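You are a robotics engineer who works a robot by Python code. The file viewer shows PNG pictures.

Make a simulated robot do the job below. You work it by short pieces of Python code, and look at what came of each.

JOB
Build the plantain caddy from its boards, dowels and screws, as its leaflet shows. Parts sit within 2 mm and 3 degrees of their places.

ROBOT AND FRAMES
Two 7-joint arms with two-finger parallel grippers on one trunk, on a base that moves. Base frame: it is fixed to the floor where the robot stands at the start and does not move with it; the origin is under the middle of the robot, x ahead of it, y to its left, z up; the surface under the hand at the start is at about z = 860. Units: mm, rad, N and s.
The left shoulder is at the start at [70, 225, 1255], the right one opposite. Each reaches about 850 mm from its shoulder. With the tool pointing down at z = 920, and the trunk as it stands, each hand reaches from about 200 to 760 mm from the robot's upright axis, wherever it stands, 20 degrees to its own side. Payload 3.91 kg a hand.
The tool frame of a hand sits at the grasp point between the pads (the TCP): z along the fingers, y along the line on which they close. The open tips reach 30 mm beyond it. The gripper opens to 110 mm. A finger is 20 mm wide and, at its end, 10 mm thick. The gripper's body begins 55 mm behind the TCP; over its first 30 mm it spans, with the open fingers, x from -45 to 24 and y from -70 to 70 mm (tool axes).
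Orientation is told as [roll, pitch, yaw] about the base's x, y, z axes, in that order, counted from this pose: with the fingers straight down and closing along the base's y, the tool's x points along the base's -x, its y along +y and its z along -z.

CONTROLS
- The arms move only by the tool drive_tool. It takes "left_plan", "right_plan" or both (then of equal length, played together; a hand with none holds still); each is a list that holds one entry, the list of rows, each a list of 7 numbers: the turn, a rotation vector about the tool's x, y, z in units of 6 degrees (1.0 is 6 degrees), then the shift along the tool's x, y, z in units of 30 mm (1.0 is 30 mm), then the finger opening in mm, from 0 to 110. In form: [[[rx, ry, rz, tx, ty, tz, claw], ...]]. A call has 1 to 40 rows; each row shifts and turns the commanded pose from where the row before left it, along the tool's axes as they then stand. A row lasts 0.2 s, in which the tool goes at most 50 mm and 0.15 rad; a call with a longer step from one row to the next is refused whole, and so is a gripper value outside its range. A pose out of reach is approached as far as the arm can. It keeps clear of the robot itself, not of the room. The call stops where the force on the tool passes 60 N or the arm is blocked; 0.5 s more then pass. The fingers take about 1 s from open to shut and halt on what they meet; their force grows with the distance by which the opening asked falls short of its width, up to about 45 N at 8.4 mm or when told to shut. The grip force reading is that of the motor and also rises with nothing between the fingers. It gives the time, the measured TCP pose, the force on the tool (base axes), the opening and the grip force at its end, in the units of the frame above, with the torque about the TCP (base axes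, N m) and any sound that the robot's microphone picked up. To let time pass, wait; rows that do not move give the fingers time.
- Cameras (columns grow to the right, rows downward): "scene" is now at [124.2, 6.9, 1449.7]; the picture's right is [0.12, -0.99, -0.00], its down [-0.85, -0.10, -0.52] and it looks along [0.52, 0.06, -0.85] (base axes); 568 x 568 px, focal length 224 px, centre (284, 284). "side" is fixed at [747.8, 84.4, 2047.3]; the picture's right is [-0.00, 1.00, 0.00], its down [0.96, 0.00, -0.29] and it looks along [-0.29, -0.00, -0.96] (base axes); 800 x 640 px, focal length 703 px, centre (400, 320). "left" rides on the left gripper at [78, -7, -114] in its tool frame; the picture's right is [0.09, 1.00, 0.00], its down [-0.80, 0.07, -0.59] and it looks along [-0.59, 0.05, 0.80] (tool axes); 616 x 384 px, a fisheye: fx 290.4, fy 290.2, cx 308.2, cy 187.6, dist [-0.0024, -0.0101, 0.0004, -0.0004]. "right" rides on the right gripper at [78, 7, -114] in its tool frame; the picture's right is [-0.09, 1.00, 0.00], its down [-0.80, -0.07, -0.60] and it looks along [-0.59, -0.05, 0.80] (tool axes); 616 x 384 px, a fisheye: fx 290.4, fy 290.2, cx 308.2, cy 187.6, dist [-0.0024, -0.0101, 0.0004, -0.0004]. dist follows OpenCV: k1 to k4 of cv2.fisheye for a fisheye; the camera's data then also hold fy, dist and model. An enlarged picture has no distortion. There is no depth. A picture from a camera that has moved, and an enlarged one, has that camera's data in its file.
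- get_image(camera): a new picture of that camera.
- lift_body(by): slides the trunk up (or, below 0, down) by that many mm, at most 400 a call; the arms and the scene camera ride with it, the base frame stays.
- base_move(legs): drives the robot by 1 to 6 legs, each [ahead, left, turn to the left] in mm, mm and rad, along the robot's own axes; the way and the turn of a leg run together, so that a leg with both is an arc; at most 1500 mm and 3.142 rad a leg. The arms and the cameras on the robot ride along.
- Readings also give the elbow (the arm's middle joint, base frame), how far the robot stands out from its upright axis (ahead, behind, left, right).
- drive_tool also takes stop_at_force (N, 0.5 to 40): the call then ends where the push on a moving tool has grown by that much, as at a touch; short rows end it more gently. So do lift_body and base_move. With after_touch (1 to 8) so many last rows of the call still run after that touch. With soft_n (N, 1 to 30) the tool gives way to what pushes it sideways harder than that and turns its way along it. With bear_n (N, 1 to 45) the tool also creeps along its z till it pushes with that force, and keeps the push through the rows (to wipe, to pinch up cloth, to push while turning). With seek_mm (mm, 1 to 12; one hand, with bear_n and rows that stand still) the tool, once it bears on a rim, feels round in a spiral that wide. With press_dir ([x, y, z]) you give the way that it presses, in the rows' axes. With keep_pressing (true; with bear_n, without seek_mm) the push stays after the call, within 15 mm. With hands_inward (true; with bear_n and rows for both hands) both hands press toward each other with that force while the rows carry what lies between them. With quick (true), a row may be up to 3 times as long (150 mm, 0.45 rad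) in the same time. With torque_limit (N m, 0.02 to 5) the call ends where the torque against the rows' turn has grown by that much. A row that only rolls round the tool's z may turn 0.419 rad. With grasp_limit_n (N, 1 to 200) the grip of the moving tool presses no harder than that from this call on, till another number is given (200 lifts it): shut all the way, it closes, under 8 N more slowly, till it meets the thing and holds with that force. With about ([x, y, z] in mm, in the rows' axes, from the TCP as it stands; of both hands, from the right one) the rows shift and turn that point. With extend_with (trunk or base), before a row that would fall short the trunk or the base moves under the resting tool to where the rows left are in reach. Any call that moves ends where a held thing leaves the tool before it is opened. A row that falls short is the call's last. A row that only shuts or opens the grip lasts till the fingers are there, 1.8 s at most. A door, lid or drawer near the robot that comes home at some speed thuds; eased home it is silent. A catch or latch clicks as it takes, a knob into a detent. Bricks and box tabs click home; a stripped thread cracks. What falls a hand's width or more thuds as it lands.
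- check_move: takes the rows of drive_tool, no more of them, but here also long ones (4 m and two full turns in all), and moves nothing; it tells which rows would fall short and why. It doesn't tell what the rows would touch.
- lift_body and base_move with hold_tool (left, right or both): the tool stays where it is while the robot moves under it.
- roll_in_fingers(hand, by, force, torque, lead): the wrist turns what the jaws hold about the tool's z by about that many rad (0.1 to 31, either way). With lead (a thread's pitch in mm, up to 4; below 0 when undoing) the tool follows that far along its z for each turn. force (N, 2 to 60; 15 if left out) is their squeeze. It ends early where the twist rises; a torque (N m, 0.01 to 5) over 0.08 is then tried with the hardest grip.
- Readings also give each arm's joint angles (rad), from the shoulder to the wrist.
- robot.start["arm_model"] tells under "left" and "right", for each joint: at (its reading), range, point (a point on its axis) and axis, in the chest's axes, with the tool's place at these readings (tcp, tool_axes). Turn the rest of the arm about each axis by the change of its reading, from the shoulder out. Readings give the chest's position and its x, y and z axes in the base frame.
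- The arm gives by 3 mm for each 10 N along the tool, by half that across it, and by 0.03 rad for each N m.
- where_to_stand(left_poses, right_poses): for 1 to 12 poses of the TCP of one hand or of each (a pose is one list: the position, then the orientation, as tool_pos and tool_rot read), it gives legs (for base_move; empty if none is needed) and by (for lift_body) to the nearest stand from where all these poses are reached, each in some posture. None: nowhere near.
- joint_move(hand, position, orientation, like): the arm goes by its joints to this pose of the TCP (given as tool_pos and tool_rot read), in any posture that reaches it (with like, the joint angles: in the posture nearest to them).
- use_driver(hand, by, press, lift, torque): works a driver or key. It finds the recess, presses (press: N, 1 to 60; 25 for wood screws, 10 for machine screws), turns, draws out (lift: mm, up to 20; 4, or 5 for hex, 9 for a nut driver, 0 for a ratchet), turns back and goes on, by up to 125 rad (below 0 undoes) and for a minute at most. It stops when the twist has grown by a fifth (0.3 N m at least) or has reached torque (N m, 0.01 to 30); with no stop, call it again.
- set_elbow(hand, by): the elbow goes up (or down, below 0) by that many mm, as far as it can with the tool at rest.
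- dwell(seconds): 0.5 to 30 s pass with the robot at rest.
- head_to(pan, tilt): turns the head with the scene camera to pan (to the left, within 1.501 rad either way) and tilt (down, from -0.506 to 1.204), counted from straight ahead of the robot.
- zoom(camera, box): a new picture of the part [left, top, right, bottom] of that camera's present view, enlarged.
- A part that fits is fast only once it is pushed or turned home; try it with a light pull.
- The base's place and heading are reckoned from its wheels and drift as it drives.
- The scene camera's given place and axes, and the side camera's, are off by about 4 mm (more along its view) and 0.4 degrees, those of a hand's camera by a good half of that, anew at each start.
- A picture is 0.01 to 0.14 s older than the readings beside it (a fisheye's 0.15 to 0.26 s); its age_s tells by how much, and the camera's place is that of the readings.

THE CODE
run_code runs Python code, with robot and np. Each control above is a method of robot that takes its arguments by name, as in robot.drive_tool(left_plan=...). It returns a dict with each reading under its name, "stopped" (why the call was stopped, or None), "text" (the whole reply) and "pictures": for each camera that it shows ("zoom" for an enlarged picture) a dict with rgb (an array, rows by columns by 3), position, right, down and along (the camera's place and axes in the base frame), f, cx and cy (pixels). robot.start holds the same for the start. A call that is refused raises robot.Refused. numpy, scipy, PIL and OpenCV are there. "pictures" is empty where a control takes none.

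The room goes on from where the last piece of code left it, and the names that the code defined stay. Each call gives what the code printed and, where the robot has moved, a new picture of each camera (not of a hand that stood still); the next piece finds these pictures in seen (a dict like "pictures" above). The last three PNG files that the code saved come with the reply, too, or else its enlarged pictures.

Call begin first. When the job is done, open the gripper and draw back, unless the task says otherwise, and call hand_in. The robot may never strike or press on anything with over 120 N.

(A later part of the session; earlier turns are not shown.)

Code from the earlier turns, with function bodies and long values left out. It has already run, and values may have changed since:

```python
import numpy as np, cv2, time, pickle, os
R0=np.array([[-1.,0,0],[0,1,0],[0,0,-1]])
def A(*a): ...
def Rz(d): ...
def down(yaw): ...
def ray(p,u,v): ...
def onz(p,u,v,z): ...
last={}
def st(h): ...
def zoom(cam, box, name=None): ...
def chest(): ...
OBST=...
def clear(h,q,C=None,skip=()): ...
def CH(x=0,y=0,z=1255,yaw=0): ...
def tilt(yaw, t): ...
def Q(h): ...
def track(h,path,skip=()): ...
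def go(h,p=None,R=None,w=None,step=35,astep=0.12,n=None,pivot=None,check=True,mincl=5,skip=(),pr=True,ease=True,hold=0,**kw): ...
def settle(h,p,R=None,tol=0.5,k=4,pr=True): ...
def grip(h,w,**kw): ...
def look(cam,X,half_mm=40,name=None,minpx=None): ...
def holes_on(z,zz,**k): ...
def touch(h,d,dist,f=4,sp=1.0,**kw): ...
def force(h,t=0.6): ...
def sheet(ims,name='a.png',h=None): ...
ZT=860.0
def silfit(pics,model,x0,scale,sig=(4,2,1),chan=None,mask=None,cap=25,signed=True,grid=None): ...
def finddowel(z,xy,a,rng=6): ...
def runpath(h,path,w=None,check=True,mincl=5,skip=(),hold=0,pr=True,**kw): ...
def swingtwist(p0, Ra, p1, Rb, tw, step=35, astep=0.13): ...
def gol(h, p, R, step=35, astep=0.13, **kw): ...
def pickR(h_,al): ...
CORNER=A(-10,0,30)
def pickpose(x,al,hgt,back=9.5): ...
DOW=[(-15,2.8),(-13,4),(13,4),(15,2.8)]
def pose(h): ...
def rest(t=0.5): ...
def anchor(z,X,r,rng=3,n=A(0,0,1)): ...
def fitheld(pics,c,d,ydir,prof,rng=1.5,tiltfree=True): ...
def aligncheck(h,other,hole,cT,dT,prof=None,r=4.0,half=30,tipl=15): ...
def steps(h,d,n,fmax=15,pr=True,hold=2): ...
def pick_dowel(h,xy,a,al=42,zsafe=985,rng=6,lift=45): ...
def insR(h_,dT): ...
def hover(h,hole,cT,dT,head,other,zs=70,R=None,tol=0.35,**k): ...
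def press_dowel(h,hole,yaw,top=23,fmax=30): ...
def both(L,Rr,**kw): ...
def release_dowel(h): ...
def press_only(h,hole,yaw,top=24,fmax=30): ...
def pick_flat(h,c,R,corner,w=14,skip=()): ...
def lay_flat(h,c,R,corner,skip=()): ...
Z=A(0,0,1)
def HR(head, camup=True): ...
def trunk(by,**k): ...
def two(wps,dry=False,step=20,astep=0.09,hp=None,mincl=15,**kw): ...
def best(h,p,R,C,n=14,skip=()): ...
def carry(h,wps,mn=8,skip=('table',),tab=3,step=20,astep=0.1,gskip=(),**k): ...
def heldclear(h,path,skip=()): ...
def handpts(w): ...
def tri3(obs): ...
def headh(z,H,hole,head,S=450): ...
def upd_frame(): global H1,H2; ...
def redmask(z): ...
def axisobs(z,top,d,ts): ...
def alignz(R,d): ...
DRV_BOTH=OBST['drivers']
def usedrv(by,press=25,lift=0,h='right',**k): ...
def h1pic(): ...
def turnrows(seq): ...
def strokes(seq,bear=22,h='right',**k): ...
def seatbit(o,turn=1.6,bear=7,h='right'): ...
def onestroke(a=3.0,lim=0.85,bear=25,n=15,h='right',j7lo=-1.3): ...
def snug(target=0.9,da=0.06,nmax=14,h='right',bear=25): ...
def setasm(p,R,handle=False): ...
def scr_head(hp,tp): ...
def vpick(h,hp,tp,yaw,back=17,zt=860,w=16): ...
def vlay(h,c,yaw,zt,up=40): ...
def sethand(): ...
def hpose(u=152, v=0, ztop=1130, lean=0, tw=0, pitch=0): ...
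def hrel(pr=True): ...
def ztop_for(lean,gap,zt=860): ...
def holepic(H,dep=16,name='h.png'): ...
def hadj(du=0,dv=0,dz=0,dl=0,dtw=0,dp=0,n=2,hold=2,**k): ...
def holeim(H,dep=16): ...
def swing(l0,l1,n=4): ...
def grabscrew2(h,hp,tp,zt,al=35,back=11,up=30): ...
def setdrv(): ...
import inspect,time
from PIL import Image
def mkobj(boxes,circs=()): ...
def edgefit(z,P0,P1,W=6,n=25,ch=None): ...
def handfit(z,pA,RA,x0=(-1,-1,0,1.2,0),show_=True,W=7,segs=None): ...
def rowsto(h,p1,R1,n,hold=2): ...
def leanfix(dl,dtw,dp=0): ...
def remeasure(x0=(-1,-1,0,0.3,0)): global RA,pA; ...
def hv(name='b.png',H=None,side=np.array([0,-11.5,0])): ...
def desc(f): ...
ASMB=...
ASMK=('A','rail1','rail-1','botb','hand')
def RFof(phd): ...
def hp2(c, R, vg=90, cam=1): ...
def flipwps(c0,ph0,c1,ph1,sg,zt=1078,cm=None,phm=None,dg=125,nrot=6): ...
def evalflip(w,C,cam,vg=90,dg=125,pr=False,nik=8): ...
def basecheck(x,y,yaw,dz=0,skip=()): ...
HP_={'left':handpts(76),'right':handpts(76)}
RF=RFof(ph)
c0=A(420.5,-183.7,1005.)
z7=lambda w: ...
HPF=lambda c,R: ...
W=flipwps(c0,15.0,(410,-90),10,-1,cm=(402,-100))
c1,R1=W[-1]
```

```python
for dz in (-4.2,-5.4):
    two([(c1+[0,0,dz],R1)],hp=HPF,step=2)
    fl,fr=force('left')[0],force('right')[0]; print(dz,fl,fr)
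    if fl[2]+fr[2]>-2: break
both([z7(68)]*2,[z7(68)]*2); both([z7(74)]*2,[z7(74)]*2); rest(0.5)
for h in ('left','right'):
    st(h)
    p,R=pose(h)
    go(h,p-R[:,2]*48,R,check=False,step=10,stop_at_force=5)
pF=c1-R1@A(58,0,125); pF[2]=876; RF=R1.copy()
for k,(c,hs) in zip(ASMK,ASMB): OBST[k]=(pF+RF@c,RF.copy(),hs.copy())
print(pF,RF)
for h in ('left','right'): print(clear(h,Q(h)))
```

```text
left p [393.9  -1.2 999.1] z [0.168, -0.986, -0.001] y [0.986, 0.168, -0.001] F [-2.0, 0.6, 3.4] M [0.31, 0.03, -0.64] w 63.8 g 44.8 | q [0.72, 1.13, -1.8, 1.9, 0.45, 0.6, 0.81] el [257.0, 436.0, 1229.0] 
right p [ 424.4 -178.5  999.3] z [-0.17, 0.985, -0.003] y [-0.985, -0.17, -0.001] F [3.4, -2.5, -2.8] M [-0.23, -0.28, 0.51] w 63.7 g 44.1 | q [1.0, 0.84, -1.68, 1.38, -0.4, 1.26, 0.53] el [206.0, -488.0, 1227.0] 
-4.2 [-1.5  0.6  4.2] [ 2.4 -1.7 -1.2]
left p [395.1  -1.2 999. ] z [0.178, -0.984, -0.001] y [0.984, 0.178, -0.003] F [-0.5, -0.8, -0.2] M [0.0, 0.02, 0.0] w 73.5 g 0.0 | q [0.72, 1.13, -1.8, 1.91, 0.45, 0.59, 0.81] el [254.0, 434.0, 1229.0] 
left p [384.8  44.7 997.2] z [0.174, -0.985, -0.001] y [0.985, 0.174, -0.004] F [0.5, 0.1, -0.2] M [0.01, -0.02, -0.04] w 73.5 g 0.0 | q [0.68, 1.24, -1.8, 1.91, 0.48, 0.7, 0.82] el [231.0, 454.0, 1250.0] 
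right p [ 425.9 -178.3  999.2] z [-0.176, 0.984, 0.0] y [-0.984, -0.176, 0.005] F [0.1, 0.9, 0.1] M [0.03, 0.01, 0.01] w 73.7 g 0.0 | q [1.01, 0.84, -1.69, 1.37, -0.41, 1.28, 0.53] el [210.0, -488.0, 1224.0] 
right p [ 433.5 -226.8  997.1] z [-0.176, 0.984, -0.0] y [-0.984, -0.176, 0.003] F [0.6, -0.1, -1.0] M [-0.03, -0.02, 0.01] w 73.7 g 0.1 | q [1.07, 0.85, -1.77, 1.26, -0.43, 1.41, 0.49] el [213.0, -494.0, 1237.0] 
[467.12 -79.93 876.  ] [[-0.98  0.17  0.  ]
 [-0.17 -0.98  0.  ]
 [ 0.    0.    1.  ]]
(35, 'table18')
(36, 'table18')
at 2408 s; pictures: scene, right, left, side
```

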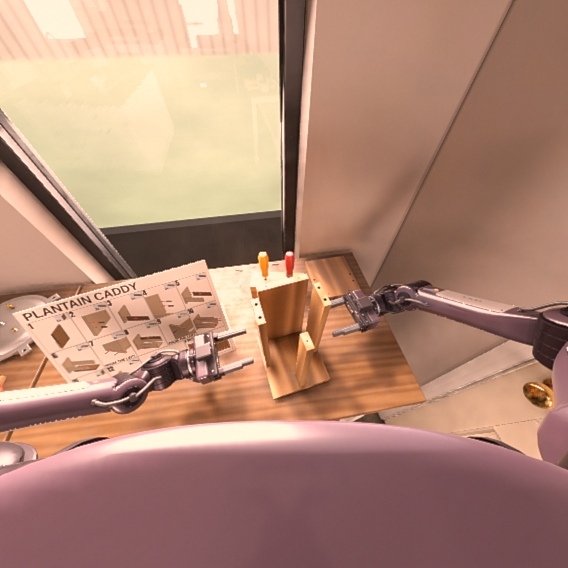

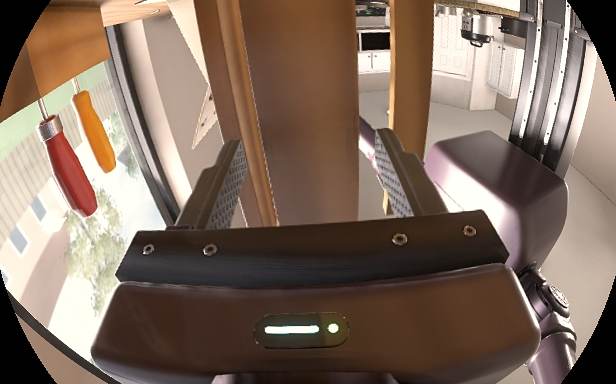

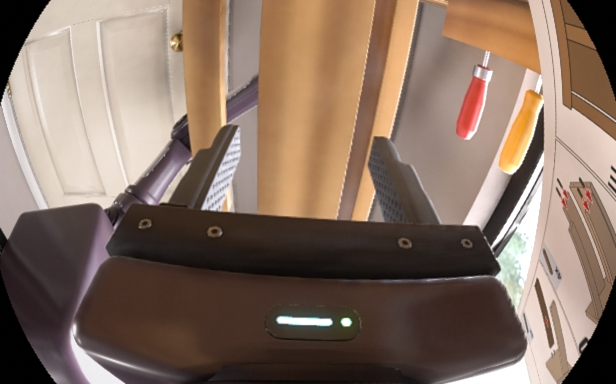

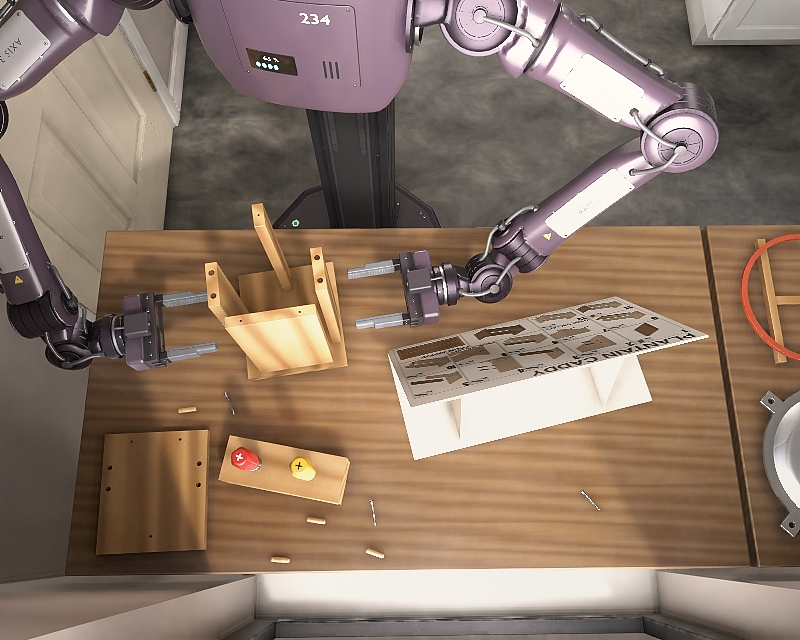

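```python
import dis
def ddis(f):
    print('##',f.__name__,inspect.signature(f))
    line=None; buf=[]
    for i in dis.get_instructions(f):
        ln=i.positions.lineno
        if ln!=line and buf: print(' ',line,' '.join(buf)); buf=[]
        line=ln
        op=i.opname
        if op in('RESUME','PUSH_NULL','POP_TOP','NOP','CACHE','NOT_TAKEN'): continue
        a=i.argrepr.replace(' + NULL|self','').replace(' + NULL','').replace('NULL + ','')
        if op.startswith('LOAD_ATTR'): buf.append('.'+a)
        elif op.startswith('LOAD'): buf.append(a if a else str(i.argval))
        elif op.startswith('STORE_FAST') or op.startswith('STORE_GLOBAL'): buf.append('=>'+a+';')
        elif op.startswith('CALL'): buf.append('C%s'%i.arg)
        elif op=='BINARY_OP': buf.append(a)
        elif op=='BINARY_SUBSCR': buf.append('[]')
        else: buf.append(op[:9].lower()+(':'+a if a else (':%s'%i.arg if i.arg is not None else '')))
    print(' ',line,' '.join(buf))
for f in (pick_dowel,insR,hover,aligncheck,press_dowel,release_dowel,press_only,finddowel,pick_flat,lay_flat,tilt,down,HR): ddis(f)
```

```text
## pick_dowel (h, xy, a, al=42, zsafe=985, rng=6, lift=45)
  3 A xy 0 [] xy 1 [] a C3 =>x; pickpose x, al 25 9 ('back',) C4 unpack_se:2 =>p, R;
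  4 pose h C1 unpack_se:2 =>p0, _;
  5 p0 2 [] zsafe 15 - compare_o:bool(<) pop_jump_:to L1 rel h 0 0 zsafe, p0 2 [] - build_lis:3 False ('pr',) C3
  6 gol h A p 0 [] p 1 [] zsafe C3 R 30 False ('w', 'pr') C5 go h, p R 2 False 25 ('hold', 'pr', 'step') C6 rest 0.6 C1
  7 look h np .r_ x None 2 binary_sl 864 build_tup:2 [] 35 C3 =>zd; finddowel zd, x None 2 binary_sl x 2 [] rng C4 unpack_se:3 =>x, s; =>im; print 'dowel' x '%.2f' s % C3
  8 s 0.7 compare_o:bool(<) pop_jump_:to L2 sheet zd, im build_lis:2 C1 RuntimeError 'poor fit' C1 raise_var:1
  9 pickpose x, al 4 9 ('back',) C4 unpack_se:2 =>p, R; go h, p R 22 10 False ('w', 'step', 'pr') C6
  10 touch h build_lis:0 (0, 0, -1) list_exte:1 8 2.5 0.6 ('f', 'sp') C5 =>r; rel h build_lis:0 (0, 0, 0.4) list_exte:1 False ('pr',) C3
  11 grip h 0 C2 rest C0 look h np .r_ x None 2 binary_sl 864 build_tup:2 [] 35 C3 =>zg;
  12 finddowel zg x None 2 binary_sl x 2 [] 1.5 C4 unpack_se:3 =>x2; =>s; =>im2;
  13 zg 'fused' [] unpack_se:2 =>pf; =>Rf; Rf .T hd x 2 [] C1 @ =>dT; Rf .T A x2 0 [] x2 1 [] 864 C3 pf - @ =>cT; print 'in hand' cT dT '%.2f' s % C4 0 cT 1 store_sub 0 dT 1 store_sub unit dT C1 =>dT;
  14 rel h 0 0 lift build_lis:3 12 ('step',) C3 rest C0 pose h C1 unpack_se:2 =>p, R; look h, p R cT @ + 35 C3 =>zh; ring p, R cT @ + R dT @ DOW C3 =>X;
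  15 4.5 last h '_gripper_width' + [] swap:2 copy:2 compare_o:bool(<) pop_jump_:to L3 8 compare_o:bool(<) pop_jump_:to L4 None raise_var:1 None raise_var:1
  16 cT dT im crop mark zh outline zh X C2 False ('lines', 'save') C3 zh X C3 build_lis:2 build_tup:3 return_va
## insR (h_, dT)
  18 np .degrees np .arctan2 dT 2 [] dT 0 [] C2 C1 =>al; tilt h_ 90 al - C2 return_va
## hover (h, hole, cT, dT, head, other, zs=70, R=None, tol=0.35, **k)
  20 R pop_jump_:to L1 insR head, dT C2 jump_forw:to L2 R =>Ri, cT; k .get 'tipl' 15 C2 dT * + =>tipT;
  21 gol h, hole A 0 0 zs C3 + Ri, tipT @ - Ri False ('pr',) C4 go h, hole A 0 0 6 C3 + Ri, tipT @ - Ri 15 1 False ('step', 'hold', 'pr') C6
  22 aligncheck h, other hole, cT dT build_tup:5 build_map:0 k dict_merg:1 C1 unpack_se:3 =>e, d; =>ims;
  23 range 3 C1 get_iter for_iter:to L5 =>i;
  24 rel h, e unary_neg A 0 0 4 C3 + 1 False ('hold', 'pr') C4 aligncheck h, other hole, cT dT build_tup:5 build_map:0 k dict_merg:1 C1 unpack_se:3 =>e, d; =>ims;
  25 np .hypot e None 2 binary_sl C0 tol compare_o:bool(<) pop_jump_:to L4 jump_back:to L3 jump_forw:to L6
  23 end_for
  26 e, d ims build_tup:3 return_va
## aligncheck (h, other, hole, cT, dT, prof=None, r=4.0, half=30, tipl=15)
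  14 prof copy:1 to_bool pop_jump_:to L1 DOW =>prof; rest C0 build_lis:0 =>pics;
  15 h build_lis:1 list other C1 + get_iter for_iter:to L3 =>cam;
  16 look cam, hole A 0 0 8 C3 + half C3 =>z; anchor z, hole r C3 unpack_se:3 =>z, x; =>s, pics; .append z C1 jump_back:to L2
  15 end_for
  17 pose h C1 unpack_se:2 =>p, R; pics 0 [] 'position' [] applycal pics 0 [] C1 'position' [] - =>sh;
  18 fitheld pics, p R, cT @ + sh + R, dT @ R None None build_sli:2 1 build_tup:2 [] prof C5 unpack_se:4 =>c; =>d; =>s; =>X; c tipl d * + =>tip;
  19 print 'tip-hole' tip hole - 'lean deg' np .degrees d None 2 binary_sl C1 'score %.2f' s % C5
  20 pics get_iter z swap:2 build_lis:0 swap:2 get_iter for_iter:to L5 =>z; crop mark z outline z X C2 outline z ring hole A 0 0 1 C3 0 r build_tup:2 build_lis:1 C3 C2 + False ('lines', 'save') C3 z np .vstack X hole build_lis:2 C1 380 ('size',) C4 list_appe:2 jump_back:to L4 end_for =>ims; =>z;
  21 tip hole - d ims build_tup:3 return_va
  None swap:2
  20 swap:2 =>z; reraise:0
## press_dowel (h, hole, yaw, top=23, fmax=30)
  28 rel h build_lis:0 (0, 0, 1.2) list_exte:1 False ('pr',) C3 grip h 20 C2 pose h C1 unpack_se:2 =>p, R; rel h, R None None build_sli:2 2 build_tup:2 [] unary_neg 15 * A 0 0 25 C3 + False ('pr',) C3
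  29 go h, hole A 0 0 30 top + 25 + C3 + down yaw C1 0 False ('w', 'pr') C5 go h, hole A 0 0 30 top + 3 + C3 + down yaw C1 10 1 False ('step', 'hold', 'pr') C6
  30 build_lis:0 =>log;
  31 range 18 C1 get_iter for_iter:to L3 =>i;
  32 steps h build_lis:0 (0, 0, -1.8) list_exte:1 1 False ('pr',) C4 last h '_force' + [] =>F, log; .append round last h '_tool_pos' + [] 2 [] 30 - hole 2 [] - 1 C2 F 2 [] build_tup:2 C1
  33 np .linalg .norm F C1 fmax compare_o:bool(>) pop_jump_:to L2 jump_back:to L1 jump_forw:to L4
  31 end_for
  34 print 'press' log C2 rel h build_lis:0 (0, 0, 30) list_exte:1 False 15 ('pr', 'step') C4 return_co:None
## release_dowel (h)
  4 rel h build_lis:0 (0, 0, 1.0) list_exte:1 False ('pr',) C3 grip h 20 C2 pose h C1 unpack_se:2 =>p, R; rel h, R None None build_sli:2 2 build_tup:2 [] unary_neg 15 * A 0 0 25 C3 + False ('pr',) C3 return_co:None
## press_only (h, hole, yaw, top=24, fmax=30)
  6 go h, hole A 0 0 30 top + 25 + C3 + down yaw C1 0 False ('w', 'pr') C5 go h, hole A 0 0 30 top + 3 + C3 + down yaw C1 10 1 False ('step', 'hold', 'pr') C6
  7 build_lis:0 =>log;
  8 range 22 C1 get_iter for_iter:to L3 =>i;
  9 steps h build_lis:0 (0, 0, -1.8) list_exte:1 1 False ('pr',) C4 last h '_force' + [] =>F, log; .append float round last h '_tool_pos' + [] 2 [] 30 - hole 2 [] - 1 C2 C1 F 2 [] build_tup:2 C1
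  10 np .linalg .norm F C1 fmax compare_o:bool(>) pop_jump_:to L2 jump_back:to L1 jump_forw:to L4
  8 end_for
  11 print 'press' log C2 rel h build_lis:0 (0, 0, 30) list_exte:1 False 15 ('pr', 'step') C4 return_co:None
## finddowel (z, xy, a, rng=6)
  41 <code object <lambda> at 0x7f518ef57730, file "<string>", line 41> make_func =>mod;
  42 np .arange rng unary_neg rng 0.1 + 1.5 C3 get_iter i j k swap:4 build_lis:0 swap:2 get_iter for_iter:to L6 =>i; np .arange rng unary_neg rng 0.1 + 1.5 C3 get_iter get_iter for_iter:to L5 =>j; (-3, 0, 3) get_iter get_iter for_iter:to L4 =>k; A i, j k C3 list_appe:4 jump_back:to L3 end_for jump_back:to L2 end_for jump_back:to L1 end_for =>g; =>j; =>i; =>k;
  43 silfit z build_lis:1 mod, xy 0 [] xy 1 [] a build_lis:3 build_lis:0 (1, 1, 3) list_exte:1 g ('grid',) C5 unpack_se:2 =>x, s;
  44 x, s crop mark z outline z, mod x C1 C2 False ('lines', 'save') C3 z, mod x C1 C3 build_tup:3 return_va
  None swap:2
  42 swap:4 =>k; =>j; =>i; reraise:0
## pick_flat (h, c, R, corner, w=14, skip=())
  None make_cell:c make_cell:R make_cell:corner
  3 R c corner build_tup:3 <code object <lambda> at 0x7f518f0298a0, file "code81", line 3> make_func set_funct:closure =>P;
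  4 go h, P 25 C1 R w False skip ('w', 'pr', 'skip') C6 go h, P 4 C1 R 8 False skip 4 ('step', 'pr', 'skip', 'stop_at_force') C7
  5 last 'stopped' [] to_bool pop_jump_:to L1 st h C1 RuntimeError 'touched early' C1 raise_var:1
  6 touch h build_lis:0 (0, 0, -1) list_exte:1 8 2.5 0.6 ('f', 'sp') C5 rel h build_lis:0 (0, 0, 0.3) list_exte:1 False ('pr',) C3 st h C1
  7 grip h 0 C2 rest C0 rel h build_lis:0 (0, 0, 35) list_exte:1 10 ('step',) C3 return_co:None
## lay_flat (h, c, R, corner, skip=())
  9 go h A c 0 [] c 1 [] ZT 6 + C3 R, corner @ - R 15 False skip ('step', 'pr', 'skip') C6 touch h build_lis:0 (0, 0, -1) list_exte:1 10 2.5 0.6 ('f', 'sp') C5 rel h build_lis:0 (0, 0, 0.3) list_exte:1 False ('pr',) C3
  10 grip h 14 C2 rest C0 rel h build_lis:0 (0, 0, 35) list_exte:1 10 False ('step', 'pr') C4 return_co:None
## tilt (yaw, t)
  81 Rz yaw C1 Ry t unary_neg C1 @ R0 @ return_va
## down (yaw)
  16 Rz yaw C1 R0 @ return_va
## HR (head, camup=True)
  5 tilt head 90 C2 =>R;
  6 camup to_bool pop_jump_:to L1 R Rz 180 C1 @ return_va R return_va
at 2408 s; pictures: none, as the robot has not moved
```

```python
for f in (pickpose,gol,anchor,steps,touch,settle,vpick,vlay,look,onz,rest,grip): ddis(f)
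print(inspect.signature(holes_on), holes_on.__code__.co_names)
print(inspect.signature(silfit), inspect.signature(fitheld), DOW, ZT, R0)
```

```text
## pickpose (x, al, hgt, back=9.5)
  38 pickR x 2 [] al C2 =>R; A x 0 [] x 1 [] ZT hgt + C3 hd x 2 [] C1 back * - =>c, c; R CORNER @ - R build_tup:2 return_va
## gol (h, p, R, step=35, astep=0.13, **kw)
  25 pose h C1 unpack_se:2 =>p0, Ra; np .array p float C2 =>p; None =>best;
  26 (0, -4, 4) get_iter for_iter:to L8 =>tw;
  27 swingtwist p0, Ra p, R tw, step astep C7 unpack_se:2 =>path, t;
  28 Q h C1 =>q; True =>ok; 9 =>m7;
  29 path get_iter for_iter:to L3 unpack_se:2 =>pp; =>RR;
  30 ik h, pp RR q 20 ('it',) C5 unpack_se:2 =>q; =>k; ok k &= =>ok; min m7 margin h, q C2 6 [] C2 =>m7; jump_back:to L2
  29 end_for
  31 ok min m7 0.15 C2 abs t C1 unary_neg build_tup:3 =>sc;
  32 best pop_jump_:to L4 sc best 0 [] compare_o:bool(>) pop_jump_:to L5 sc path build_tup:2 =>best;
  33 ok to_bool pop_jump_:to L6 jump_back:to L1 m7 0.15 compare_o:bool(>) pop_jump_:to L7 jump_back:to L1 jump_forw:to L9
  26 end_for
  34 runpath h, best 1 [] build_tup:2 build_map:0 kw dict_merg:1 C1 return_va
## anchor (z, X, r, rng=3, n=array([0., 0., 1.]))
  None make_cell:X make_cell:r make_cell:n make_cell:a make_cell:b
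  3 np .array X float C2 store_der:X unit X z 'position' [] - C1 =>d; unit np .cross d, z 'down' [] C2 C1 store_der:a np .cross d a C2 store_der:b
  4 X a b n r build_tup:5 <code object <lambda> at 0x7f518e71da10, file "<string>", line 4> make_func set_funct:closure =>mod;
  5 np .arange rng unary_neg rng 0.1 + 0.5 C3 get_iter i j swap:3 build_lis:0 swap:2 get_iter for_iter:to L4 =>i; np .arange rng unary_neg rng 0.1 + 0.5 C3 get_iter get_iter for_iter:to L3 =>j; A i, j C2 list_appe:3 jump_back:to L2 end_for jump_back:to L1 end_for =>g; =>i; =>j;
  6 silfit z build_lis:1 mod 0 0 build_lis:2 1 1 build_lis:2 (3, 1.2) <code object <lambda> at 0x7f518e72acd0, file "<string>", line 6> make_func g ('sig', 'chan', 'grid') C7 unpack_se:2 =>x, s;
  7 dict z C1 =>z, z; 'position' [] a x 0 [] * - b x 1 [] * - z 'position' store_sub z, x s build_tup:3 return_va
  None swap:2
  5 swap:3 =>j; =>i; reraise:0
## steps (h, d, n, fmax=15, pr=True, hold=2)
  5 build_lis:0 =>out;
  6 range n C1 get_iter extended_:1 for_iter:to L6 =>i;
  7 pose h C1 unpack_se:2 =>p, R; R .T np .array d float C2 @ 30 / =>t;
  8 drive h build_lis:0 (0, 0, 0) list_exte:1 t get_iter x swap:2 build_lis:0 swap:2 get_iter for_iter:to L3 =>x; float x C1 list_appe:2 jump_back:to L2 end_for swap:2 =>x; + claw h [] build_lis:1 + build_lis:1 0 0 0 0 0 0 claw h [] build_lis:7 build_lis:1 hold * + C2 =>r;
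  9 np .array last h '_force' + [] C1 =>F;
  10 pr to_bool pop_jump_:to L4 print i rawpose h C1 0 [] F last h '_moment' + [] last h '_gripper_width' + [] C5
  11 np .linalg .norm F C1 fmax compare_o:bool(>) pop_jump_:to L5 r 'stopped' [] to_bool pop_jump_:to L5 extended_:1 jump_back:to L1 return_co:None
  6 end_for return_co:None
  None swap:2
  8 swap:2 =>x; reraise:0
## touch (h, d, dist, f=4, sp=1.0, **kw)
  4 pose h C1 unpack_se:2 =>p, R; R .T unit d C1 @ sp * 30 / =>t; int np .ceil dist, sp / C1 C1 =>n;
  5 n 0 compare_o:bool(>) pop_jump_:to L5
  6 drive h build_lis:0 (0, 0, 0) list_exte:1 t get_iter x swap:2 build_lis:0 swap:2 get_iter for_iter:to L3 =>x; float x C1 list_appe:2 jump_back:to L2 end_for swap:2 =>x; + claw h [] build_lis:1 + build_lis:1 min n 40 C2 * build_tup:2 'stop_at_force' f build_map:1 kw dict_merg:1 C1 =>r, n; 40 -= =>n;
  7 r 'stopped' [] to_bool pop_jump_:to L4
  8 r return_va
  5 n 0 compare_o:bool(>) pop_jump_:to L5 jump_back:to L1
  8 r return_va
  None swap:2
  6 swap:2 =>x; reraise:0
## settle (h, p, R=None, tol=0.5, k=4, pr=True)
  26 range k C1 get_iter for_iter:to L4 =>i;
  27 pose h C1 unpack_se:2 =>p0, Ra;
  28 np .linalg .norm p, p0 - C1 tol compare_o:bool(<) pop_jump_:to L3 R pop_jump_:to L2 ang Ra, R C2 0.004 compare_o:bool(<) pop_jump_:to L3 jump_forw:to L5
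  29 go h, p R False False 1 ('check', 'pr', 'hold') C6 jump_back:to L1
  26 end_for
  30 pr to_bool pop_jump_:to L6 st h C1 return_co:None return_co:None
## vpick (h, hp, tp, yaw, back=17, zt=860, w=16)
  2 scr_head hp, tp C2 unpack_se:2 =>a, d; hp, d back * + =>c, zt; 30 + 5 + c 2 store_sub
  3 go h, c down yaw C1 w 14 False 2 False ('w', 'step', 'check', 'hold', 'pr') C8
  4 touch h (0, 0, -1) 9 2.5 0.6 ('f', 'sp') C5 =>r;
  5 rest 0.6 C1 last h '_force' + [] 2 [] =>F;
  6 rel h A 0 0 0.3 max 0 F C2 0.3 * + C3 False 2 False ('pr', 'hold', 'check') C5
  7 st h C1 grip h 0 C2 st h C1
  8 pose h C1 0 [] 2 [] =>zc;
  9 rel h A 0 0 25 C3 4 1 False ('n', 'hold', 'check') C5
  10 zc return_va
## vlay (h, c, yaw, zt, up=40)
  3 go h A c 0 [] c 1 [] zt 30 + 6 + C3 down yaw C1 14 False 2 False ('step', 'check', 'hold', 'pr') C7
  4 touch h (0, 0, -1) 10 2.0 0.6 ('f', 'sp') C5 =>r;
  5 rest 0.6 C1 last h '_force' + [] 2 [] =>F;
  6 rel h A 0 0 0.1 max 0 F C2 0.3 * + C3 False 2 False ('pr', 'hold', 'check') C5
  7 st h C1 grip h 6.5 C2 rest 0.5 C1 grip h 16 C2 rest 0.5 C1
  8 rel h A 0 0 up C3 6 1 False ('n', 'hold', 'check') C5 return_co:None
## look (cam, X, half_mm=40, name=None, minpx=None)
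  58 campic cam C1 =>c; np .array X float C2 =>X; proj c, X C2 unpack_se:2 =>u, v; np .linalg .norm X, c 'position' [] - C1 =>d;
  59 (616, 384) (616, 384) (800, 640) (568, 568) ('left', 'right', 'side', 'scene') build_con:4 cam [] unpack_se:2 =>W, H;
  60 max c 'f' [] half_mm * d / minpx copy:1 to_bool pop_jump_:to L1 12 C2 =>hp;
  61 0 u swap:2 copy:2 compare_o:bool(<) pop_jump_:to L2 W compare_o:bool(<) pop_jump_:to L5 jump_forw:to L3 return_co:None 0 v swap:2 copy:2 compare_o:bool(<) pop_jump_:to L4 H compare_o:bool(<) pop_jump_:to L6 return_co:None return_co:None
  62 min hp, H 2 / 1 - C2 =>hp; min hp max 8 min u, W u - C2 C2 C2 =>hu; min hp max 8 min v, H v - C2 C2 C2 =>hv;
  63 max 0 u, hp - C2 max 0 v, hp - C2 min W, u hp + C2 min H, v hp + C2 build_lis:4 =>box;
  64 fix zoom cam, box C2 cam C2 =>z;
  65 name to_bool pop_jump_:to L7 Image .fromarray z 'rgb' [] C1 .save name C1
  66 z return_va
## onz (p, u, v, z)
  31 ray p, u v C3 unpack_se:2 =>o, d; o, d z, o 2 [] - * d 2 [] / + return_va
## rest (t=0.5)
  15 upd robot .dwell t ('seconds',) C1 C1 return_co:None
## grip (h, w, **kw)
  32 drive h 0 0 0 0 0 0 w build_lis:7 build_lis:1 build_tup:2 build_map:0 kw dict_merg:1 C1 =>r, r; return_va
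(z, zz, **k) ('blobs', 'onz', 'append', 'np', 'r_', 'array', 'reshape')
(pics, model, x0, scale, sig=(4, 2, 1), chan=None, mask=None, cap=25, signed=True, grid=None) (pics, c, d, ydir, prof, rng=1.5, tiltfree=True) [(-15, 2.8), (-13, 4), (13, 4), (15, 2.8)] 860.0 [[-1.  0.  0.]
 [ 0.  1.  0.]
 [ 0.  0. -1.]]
at 2408 s; pictures: none, as the robot has not moved
```

```python
print(pickR(0,42), CORNER)
z=zoom('side',[200,420,460,640]); Image.fromarray(z['rgb']).save('a.png')
z2=zoom('scene',[220,170,380,330]); Image.fromarray(z2['rgb']).save('b.png')
```

```text
[[ 0.74  0.    0.67]
 [ 0.   -1.    0.  ]
 [ 0.67  0.   -0.74]] [-10.   0.  30.]
at 2408 s; pictures: a.png, b.png
```

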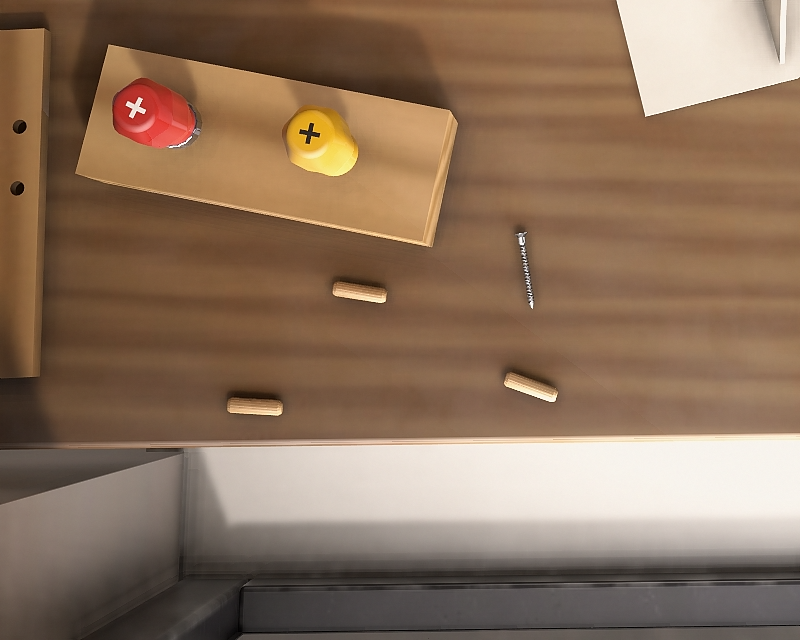

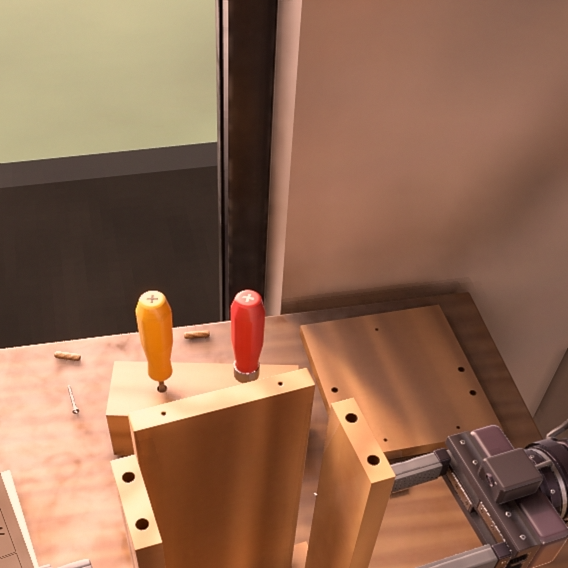

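```python
off=A(0,11.5,0)
for nm,a,b in (('D6',(333,289),(387,296)),('D7',(227,405),(283,407)),('D8',(505,379),(557,396))):
    p0=onz(z,*a,864)+off; p1=onz(z,*b,864)+off; print(nm,(p0+p1)/2,np.degrees(np.arctan2(*(p1-p0)[[1,0]])))
print('S5',onz(z,521,232,863)+off,onz(z,531,308,861)+off)
print('rack',[ (onz(z,*q,926)+off).round() for q in ((109,45),(451,109),(426,243),(76,174))])
print('table back',onz(z,400,443,860)+off)
# jamb's front vertical edge: side px (0,504)-(180,452); scene px (301,0)-(282,310)
def planeof(z,a,b):
    o,d1=ray(z,*a); _,d2=ray(z,*b); n=np.cross(d1,d2); return o,n/np.linalg.norm(n)
o2,n2=planeof(z2,(301,0),(282,310))
for q in ((0,504),(150,461)):
    o,d=ray(z,*q); o=o+off; t=((o2-o)@n2)/(d@n2); print('jamb',o+t*d)
print('scene dowels',onz(z2,197,335,864),onz(z2,67,356,864))
```

```text
D6 [726.61 -39.86 864.  ] 83.15264252811876
D7 [786.68 -95.1  864.  ] 88.29499589879632
D8 [776.44  56.07 864.  ] 73.03825932809104
S5 [693.54  49.24 863.  ] [734.48  55.38 861.  ]
rack [array([ 598., -175.,  926.]), array([632.,  13., 926.]), array([702.,   1., 926.]), array([ 667., -187.,  926.])]
table back [805.67 -15.34 860.  ]
jamb [ 831.09 -207.27  947.8 ]
jamb [ 831.88 -211.54  572.17]
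scene dowels [790.19 -98.9  864.  ] [778.85  52.03 864.  ]
at 2408 s; pictures: none, as the robot has not moved
```

```python
I3=np.eye(3)
OBST['wallF']=(A(930,-1195,1000),I3,A(105,1000,2000)); OBST['pane']=(A(1010,0,1000),I3,A(105,2000,2000)); OBST['wallF2']=(A(930,1490,1000),I3,A(105,1000,2000))
OBST['rack']=(A(649.5,-87,892),Rz(-10.5),A(38,98,34)); print(DRV_BOTH)
OBST['drivers']=(A(648,-90,992),Rz(-10.5),A(22,62,68))
OBST['B']=(A(677,-311,868),Rz(3),A(97,87,8))
DW={'D5':(543,-266,97.5),'D6':(726,-41,-97),'D7':(786,-97,-92),'D8':(776,54,-107)}
def holeW(u,v): return pF+RF@A(u,v,270)
dT0=A(np.cos(np.radians(48)),0,np.sin(np.radians(48))); cT0=A(-2,0,33)
def inspose(hole,hdg,up=0):
    R=insR(hdg,dT0); return hole+A(0,0,up)-R@(cT0+15*dT0),R
print(holeW(41,73),holeW(75,73),holeW(41,-73),holeW(75,-73))
for stand in [(130,0,1380,-19),(130,50,1380,-19),(130,100,1380,-30),(130,0,1380,-35),(130,50,1380,-40),(130,150,1380,-19)]:
    C=CH(*stand); out=[]
    for k in ('D6','D7','D8'):
        p,R=pickpose(A(*DW[k]),42,0,9); b=best('left',p,R,C,n=10,skip=('table',)); out.append(b)
    print(stand); [print('   ',o) for o in out]
```

```text
(array([ 652., -110.,  950.]), array([[ 0.98,  0.19,  0.  ],
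       [-0.19,  0.98, -0.  ],
       [-0.  ,  0.  ,  1.  ]]), array([20., 70., 95.]))
[ 439.42 -158.94 1146.  ] [ 405.93 -164.84 1146.  ] [ 414.07  -15.16 1146.  ] [ 380.58  -21.06 1146.  ]
(130, 0, 1380, -19)
    (0.16, [1.3, 0.57, -2.3, 1.03, -0.03, 0.62, -2.01], (13, 'rack15'), 192)
    (0.21, [1.18, 0.32, -2.19, 0.59, -0.09, 0.74, -1.93], (17, 'rack15'), 144)
    (0.3, [1.15, 0.48, -2.26, 0.47, -0.1, 1.12, -2.26], (31, 'pane16'), 169)
(130, 50, 1380, -19)
    (0.16, [1.28, 0.46, -2.25, 0.96, -0.07, 0.59, -1.98], (13, 'rack15'), 174)
    (0.07, [1.13, 0.14, -2.17, 0.37, -0.13, 0.79, -1.91], (6, 'leaf7'), 110)
    (0.31, [1.15, 0.39, -2.25, 0.44, -0.12, 1.09, -2.21], (31, 'pane16'), 153)
(130, 100, 1380, -30)
    (0.16, [1.31, 0.63, -2.31, 1.11, 0.03, 0.47, -1.88], (13, 'rack15'), 203)
    (0.21, [1.2, 0.41, -2.17, 0.68, -0.05, 0.6, -1.81], (17, 'rack15'), 159)
    (0.28, [1.23, 0.67, -2.29, 0.78, 0.01, 0.89, -2.09], (31, 'pane16'), 205)
(130, 0, 1380, -35)
    (0.16, [0.7, 1.06, -1.28, 1.24, -0.59, 0.42, -2.56], (13, 'rack15'), 263)
    (0.21, [1.29, 0.78, -2.35, 1.02, 0.14, 0.55, -1.8], (17, 'rack15'), 226)
    (0.16, [1.22, 0.96, -2.41, 0.88, 0.2, 0.95, -2.09], (31, 'pane16'), 252)
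(130, 50, 1380, -40)
    (0.16, [0.72, 1.09, -1.36, 1.29, -0.47, 0.39, -2.43], (13, 'rack15'), 266)
    (0.21, [0.88, 0.88, -1.43, 0.99, -0.51, 0.42, -2.36], (17, 'rack15'), 232)
    (0.12, [1.26, 1.01, -2.44, 0.97, 0.24, 0.86, -2.03], (31, 'pane16'), 259)
(130, 150, 1380, -19)
    (0.16, [1.22, 0.19, -2.22, 0.69, -0.1, 0.61, -1.88], (13, 'rack15'), 125)
    None
    None
at 2408 s; pictures: none, as the robot has not moved
```

```python
HOL={'R1':holeW(41,73),'R2':holeW(75,73),'L1':holeW(41,-73),'L2':holeW(75,-73)}
for stand in [(130,0,1410,-27),(105,4,1420,-30),(25,-20,1400,-7.7)]:
    C=CH(*stand); print(stand)
    for k in ('D6','D7','D8'):
        p,R=pickpose(A(*DW[k]),42,0,9); print('  ',k,best('left',p,R,C,n=10,skip=('table',)))
    p,R=pickpose(A(*DW['D5']),42,0,9); print('   D5',best('right',p,R,C,n=10,skip=('table',)))
    for hk,h,hs in (('R1','right',(100,70,130)),('R2','left',(-80,-110,-50)),('L1','left',(-80,-110,-50)),('L2','left',(-80,-110,-50))):
        for hdg in hs: print('  ',hk,h,hdg,best(h,*inspose(HOL[hk],hdg),C,n=10))
```

```text
(130, 0, 1410, -27)
   D6 (0.13, [1.26, 0.69, -2.44, 1.05, 0.2, 0.57, -1.89], (13, 'rack15'), 210)
   D7 (0.21, [1.14, 0.49, -2.27, 0.68, 0.11, 0.67, -1.81], (17, 'rack15'), 170)
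   D8 (0.28, [1.06, 0.65, -2.29, 0.52, 0.17, 1.07, -2.08], (31, 'pane16'), 195)
   D5 (0.13, [1.22, 0.14, -2.44, 0.69, -0.27, 1.05, -2.58], (35, 'B19'), 119)
   R1 right 100 (0.25, [2.09, 0.6, -2.31, 2.0, -0.42, 0.75, 0.95], (93, 'rail115'), 134)
   R1 right 70 (0.19, [2.16, 0.81, -2.38, 2.28, -0.34, 0.31, 1.35], (81, 'rail115'), 87)
   R1 right 130 (0.24, [2.09, 0.27, -2.33, 1.73, -0.55, 1.1, 0.49], (89, 'botb16'), 128)
   R2 left -80 None
   R2 left -110 (0.11, [0.7, 0.73, -0.76, 2.39, -1.35, -0.25, 1.39], (45, 'botb18'), 40)
   R2 left -50 None
   L1 left -80 None
   L1 left -110 None
   L1 left -50 None
   L2 left -80 None
   L2 left -110 None
   L2 left -50 None
(105, 4, 1420, -30)
   D6 (0.15, [1.19, 0.69, -2.42, 0.91, 0.26, 0.64, -1.84], (13, 'rack15'), 207)
   D7 (0.2, [1.03, 0.43, -2.23, 0.41, 0.17, 0.8, -1.74], (16, 'leaf7'), 152)
   D8 None
   D5 None
   R1 right 100 (0.24, [2.05, 0.44, -2.32, 1.85, -0.34, 0.81, 0.96], (93, 'rail115'), 145)
   R1 right 70 (0.24, [2.08, 0.67, -2.32, 2.14, -0.3, 0.35, 1.35], (81, 'rail115'), 114)
   R1 right 130 (0.16, [2.07, 0.11, -2.41, 1.57, -0.37, 1.19, 0.56], (89, 'botb16'), 113)
   R2 left -80 None
   R2 left -110 (0.1, [2.14, 0.85, -2.39, 2.41, -0.33, -0.02, 1.57], (45, 'botb18'), 60)
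   R2 left -50 None
   L1 left -80 None
   L1 left -110 None
   L1 left -50 None
   L2 left -80 None
   L2 left -110 None
   L2 left -50 None
(25, -20, 1400, -7.7)
   D6 None
   D7 None
   D8 None
   D5 (0.21, [1.19, 0.38, -2.36, 0.6, -0.18, 1.1, -2.45], (35, 'B19'), 152)
   R1 right 100 (0.14, [2.17, 0.82, -2.42, 1.91, -0.46, 0.76, 0.99], (93, 'rail115'), 185)
   R1 right 70 (0.12, [0.67, 0.95, -0.54, 2.13, -1.35, 0.03, 1.11], (81, 'rail115'), 141)
   R1 right 130 (0.13, [2.11, 0.49, -2.44, 1.62, -0.59, 1.14, 0.51], (89, 'botb16'), 168)
   R2 left -80 (0.32, [2.06, 0.47, -2.15, 2.19, -0.37, -0.12, 1.96], (45, 'rail-118'), 91)
   R2 left -110 (0.36, [2.04, 0.44, -2.21, 1.95, -0.27, 0.41, 1.48], (45, 'botb18'), 130)
   R2 left -50 (0.26, [1.92, 0.28, -1.88, 2.25, -0.92, -0.54, 2.71], (63, 'hand18'), 37)
   L1 left -80 (0.09, [2.29, 1.05, -2.47, 2.4, -0.43, 0.08, 1.56], (93, 'rail-116'), 91)
   L1 left -110 (0.16, [2.2, 0.89, -2.4, 2.13, -0.44, 0.56, 1.14], (89, 'botb15'), 131)
   L1 left -50 None
   L2 left -80 (0.05, [0.46, 0.86, -0.4, 2.45, -1.42, -0.19, 1.4], (93, 'rail-115'), 58)
   L2 left -110 (0.16, [2.22, 0.93, -2.4, 2.24, -0.45, 0.49, 1.18], (81, 'rail-115'), 99)
   L2 left -50 None
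at 2408 s; pictures: none, as the robot has not moved
```

```python
print(last['trunk travel left (down, up)'],chest()[0])
for stand in [(130,0,1520,-22),(130,0,1600,-22),(115,0,1520,-22)]:
    C=CH(*stand); print(stand)
    for hk,h,hs in (('R2','left',(-110,-130)),('L1','left',(-90,-110,-130)),('L2','left',(-90,-110,-130))):
        for hdg in hs: print('  ',hk,h,hdg,best(h,*inspose(HOL[hk],hdg),C,n=10))
```

```text
[-837.0, 103.0] [  26.7  -25.8 1343. ]
(130, 0, 1520, -22)
   R2 left -110 (0.22, [1.74, 0.59, -2.34, 2.21, -0.18, -0.16, 1.35], (45, 'botb18'), 69)
   R2 left -130 (0.24, [1.77, 0.51, -2.33, 2.06, -0.24, 0.2, 1.14], (54, 'botb18'), 111)
   L1 left -90 (0.02, [-0.61, 0.55, 0.16, 2.49, -1.29, -0.46, 0.61], (94, 'rail-117'), 35)
   L1 left -110 (0.07, [-0.3, 0.79, -0.03, 2.36, -1.4, -0.21, 0.59], (89, 'botb15'), 63)
   L1 left -130 (0.05, [1.89, 1.09, -2.51, 2.28, -0.48, 0.28, 0.71], (81, 'botb15'), 85)
   L2 left -90 None
   L2 left -110 (0.05, [-0.39, 0.71, -0.02, 2.43, -1.42, -0.3, 0.58], (81, 'rail-115'), 36)
   L2 left -130 (0.03, [1.87, 1.06, -2.53, 2.36, -0.44, 0.18, 0.75], (74, 'botb15'), 61)
(130, 0, 1600, -22)
   R2 left -110 (0.21, [1.48, 0.54, -2.35, 2.02, -0.09, -0.17, 1.17], (45, 'botb18'), 85)
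   R2 left -130 (0.22, [1.55, 0.45, -2.35, 1.88, -0.19, 0.17, 1.0], (54, 'botb18'), 118)
   L1 left -90 (0.22, [-0.45, 1.14, -0.48, 2.3, -0.47, -0.32, 0.51], (94, 'rail-117'), 79)
   L1 left -110 (0.09, [-0.39, 0.57, -0.04, 2.12, -1.37, -0.36, 0.24], (89, 'botb15'), 102)
   L1 left -130 (0.04, [1.63, 0.94, -2.53, 2.09, -0.29, 0.24, 0.62], (81, 'botb15'), 126)
   L2 left -90 (0.17, [-0.55, 1.1, -0.49, 2.34, -0.4, -0.39, 0.41], (88, 'rail-115'), 67)
   L2 left -110 (0.06, [1.45, 1.1, -2.51, 2.27, -0.12, -0.11, 0.7], (81, 'rail-115'), 80)
   L2 left -130 (0.06, [1.57, 0.94, -2.5, 2.16, -0.28, 0.13, 0.62], (74, 'botb15'), 101)
(115, 0, 1520, -22)
   R2 left -110 (0.22, [1.75, 0.6, -2.35, 2.18, -0.19, -0.11, 1.34], (45, 'botb18'), 83)
   R2 left -130 (0.23, [1.78, 0.52, -2.33, 2.02, -0.25, 0.24, 1.13], (54, 'botb18'), 122)
   L1 left -90 (0.04, [-0.53, 0.45, 0.19, 2.45, -1.43, -0.47, 0.63], (94, 'rail-117'), 44)
   L1 left -110 (0.08, [-0.24, 0.81, -0.05, 2.32, -1.39, -0.18, 0.6], (89, 'botb15'), 75)
   L1 left -130 (0.06, [1.9, 1.08, -2.51, 2.24, -0.49, 0.32, 0.71], (81, 'botb15'), 94)
   L2 left -90 None
   L2 left -110 (0.06, [-0.34, 0.74, -0.04, 2.4, -1.41, -0.27, 0.6], (81, 'rail-115'), 47)
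   L2 left -130 (0.05, [1.87, 1.07, -2.52, 2.32, -0.46, 0.22, 0.74], (74, 'botb15'), 73)
at 2408 s; pictures: none, as the robot has not moved
```

```python
U=A(np.cos(np.radians(10)),np.sin(np.radians(10)),0); V=np.cross(Z,U)
pl,Rl=pose('left'); pr_,Rr_=pose('right')
carry('left',[(pl+25*V-15*U+[0,0,40],Rl),(pl+25*V-15*U+[0,0,130],Rl)])
carry('right',[(pr_-35*V+[0,0,20],Rr_),(pr_-55*V+70*U+[0,0,30],Rr_)])
trunk(50)
pp,Rp=pickpose(A(*DW['D5']),42,25,9)
print(pp)
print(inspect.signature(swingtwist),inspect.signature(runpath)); ddis(runpath)
def golchk(h,p,R):
    p0,Ra=pose(h)
    for tw in (0,-4,4):
        path,t=swingtwist(p0,Ra,np.array(p,float),R,tw,20,0.08)
        print(tw,round(t,2),track(h,path),heldclear(h,path,skip=()))
golchk('right',A(pp[0],pp[1]-10,1010),Rp)
```

```text
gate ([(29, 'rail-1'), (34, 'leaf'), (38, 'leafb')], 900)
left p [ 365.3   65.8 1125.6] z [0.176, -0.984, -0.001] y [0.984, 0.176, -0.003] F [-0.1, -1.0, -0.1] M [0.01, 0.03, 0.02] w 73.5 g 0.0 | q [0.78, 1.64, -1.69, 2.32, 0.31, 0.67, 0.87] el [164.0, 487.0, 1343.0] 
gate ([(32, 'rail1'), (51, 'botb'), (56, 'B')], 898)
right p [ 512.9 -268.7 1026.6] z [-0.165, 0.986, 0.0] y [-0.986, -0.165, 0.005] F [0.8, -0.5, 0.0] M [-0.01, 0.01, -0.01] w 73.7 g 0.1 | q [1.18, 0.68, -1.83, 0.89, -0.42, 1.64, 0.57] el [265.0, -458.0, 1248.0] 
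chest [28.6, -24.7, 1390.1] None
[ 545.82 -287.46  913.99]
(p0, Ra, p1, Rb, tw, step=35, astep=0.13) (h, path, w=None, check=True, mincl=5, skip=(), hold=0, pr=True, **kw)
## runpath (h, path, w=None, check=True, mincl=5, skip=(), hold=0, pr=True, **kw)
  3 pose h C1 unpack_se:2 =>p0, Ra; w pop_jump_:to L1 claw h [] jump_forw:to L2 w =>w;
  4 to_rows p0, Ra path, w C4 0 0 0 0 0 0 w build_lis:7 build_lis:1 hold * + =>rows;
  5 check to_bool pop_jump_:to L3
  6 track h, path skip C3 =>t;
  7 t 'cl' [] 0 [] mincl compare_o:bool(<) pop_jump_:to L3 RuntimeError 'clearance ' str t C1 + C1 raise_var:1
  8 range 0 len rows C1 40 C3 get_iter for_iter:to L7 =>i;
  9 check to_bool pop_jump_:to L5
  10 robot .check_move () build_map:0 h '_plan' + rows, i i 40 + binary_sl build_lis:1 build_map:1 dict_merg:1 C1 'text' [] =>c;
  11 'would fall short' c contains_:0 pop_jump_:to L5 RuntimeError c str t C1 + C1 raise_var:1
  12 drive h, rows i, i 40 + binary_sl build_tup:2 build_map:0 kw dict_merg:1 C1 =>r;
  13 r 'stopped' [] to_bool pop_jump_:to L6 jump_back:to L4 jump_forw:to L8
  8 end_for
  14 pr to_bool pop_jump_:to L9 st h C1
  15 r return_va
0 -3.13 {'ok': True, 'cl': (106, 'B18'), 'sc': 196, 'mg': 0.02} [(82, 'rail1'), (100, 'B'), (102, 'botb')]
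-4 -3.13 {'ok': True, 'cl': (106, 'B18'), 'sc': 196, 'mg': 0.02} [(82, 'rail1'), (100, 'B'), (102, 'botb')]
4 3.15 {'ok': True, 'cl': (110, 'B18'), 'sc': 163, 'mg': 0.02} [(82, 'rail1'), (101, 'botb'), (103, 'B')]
at 2416 s; pictures: scene, right, left, side
```

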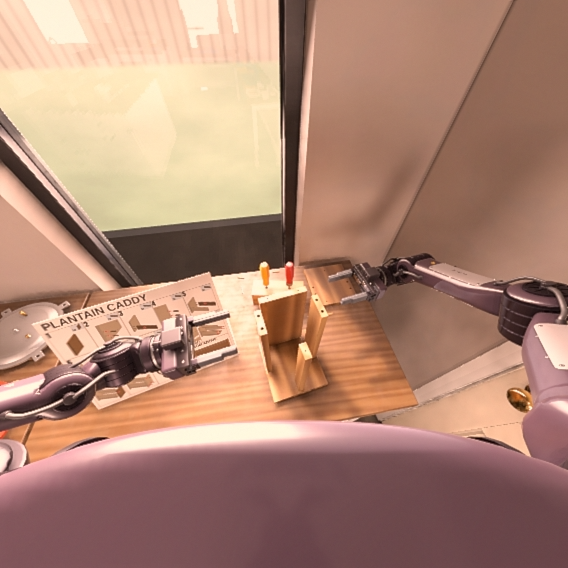

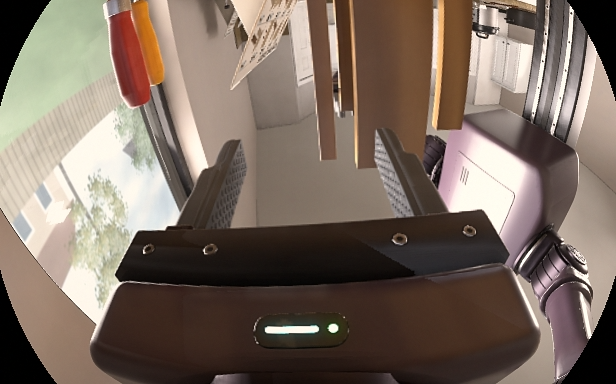

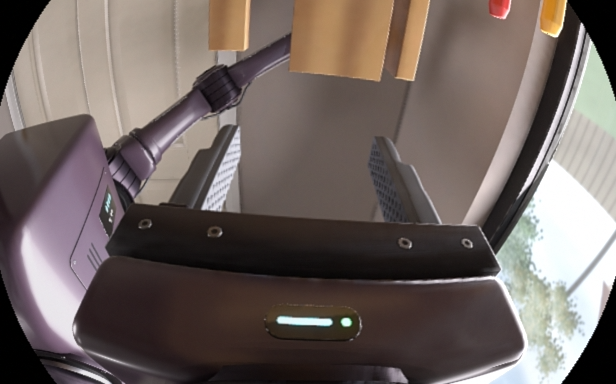

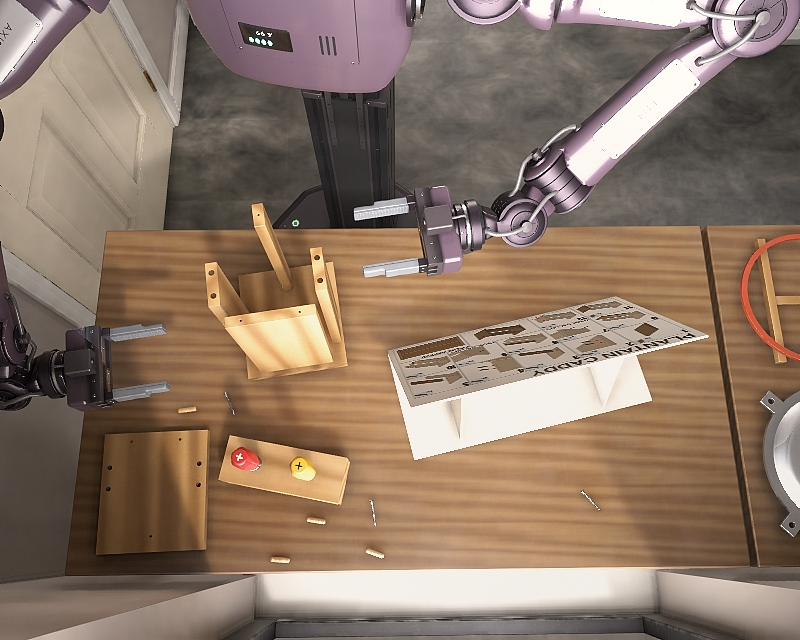

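```python
p0,Ra=pose('right')
path,t=swingtwist(p0,Ra,A(pp[0],pp[1]-10,1010),Rp,-4,20,0.12)
runpath('right',path,w=30)
HP_['right']=handpts(30)
cT,dT,ims=pick_dowel('right',DW['D5'][:2],DW['D5'][2],rng=7.5)
sheet(ims,'a.png'); st('right')
```

```text
right p [ 547.4 -298.8 1010.1] z [-0.092, 0.664, -0.742] y [0.991, 0.134, -0.003] F [-0.1, 1.2, -0.2] M [0.0, -0.01, 0.0] w 30.1 g 0.1 | q [1.68, 0.55, -2.58, 1.14, -0.06, 1.02, -2.22] el [295.0, -440.0, 1401.0] 
dowel [ 546.11 -265.07   98.32] 0.93
  >> stopped in row 9 (right hand): the force on the tool changed by as much as was asked; the commanded pose now lies on the row's line, as far along as the tool got
in hand [-1.19  1.53 34.47] [ 0.74 -0.    0.67] 0.38
right p [ 548.8 -288.2  935.2] z [-0.101, 0.661, -0.743] y [0.99, 0.141, -0.009] F [-1.0, 0.0, 0.0] M [0.0, -0.01, 0.02] w 6.1 g 44.9 | q [1.41, 0.46, -2.42, 0.89, -0.19, 1.03, -2.39] el [308.0, -414.0, 1329.0] 
right p [ 548.14 -287.16  934.65] z [-0.1, 0.661, -0.743] y [0.99, 0.141, -0.008] F [0.4, 0.0, 0.7] M [-0.02, -0.03, 0.03] w 6.1 g 44.9 | q [1.41, 0.46, -2.42, 0.88, -0.19, 1.03, -2.39] el [310.0, -416.0, 1330.0]
at 2432 s; pictures: scene, right, left, side, a.png
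```

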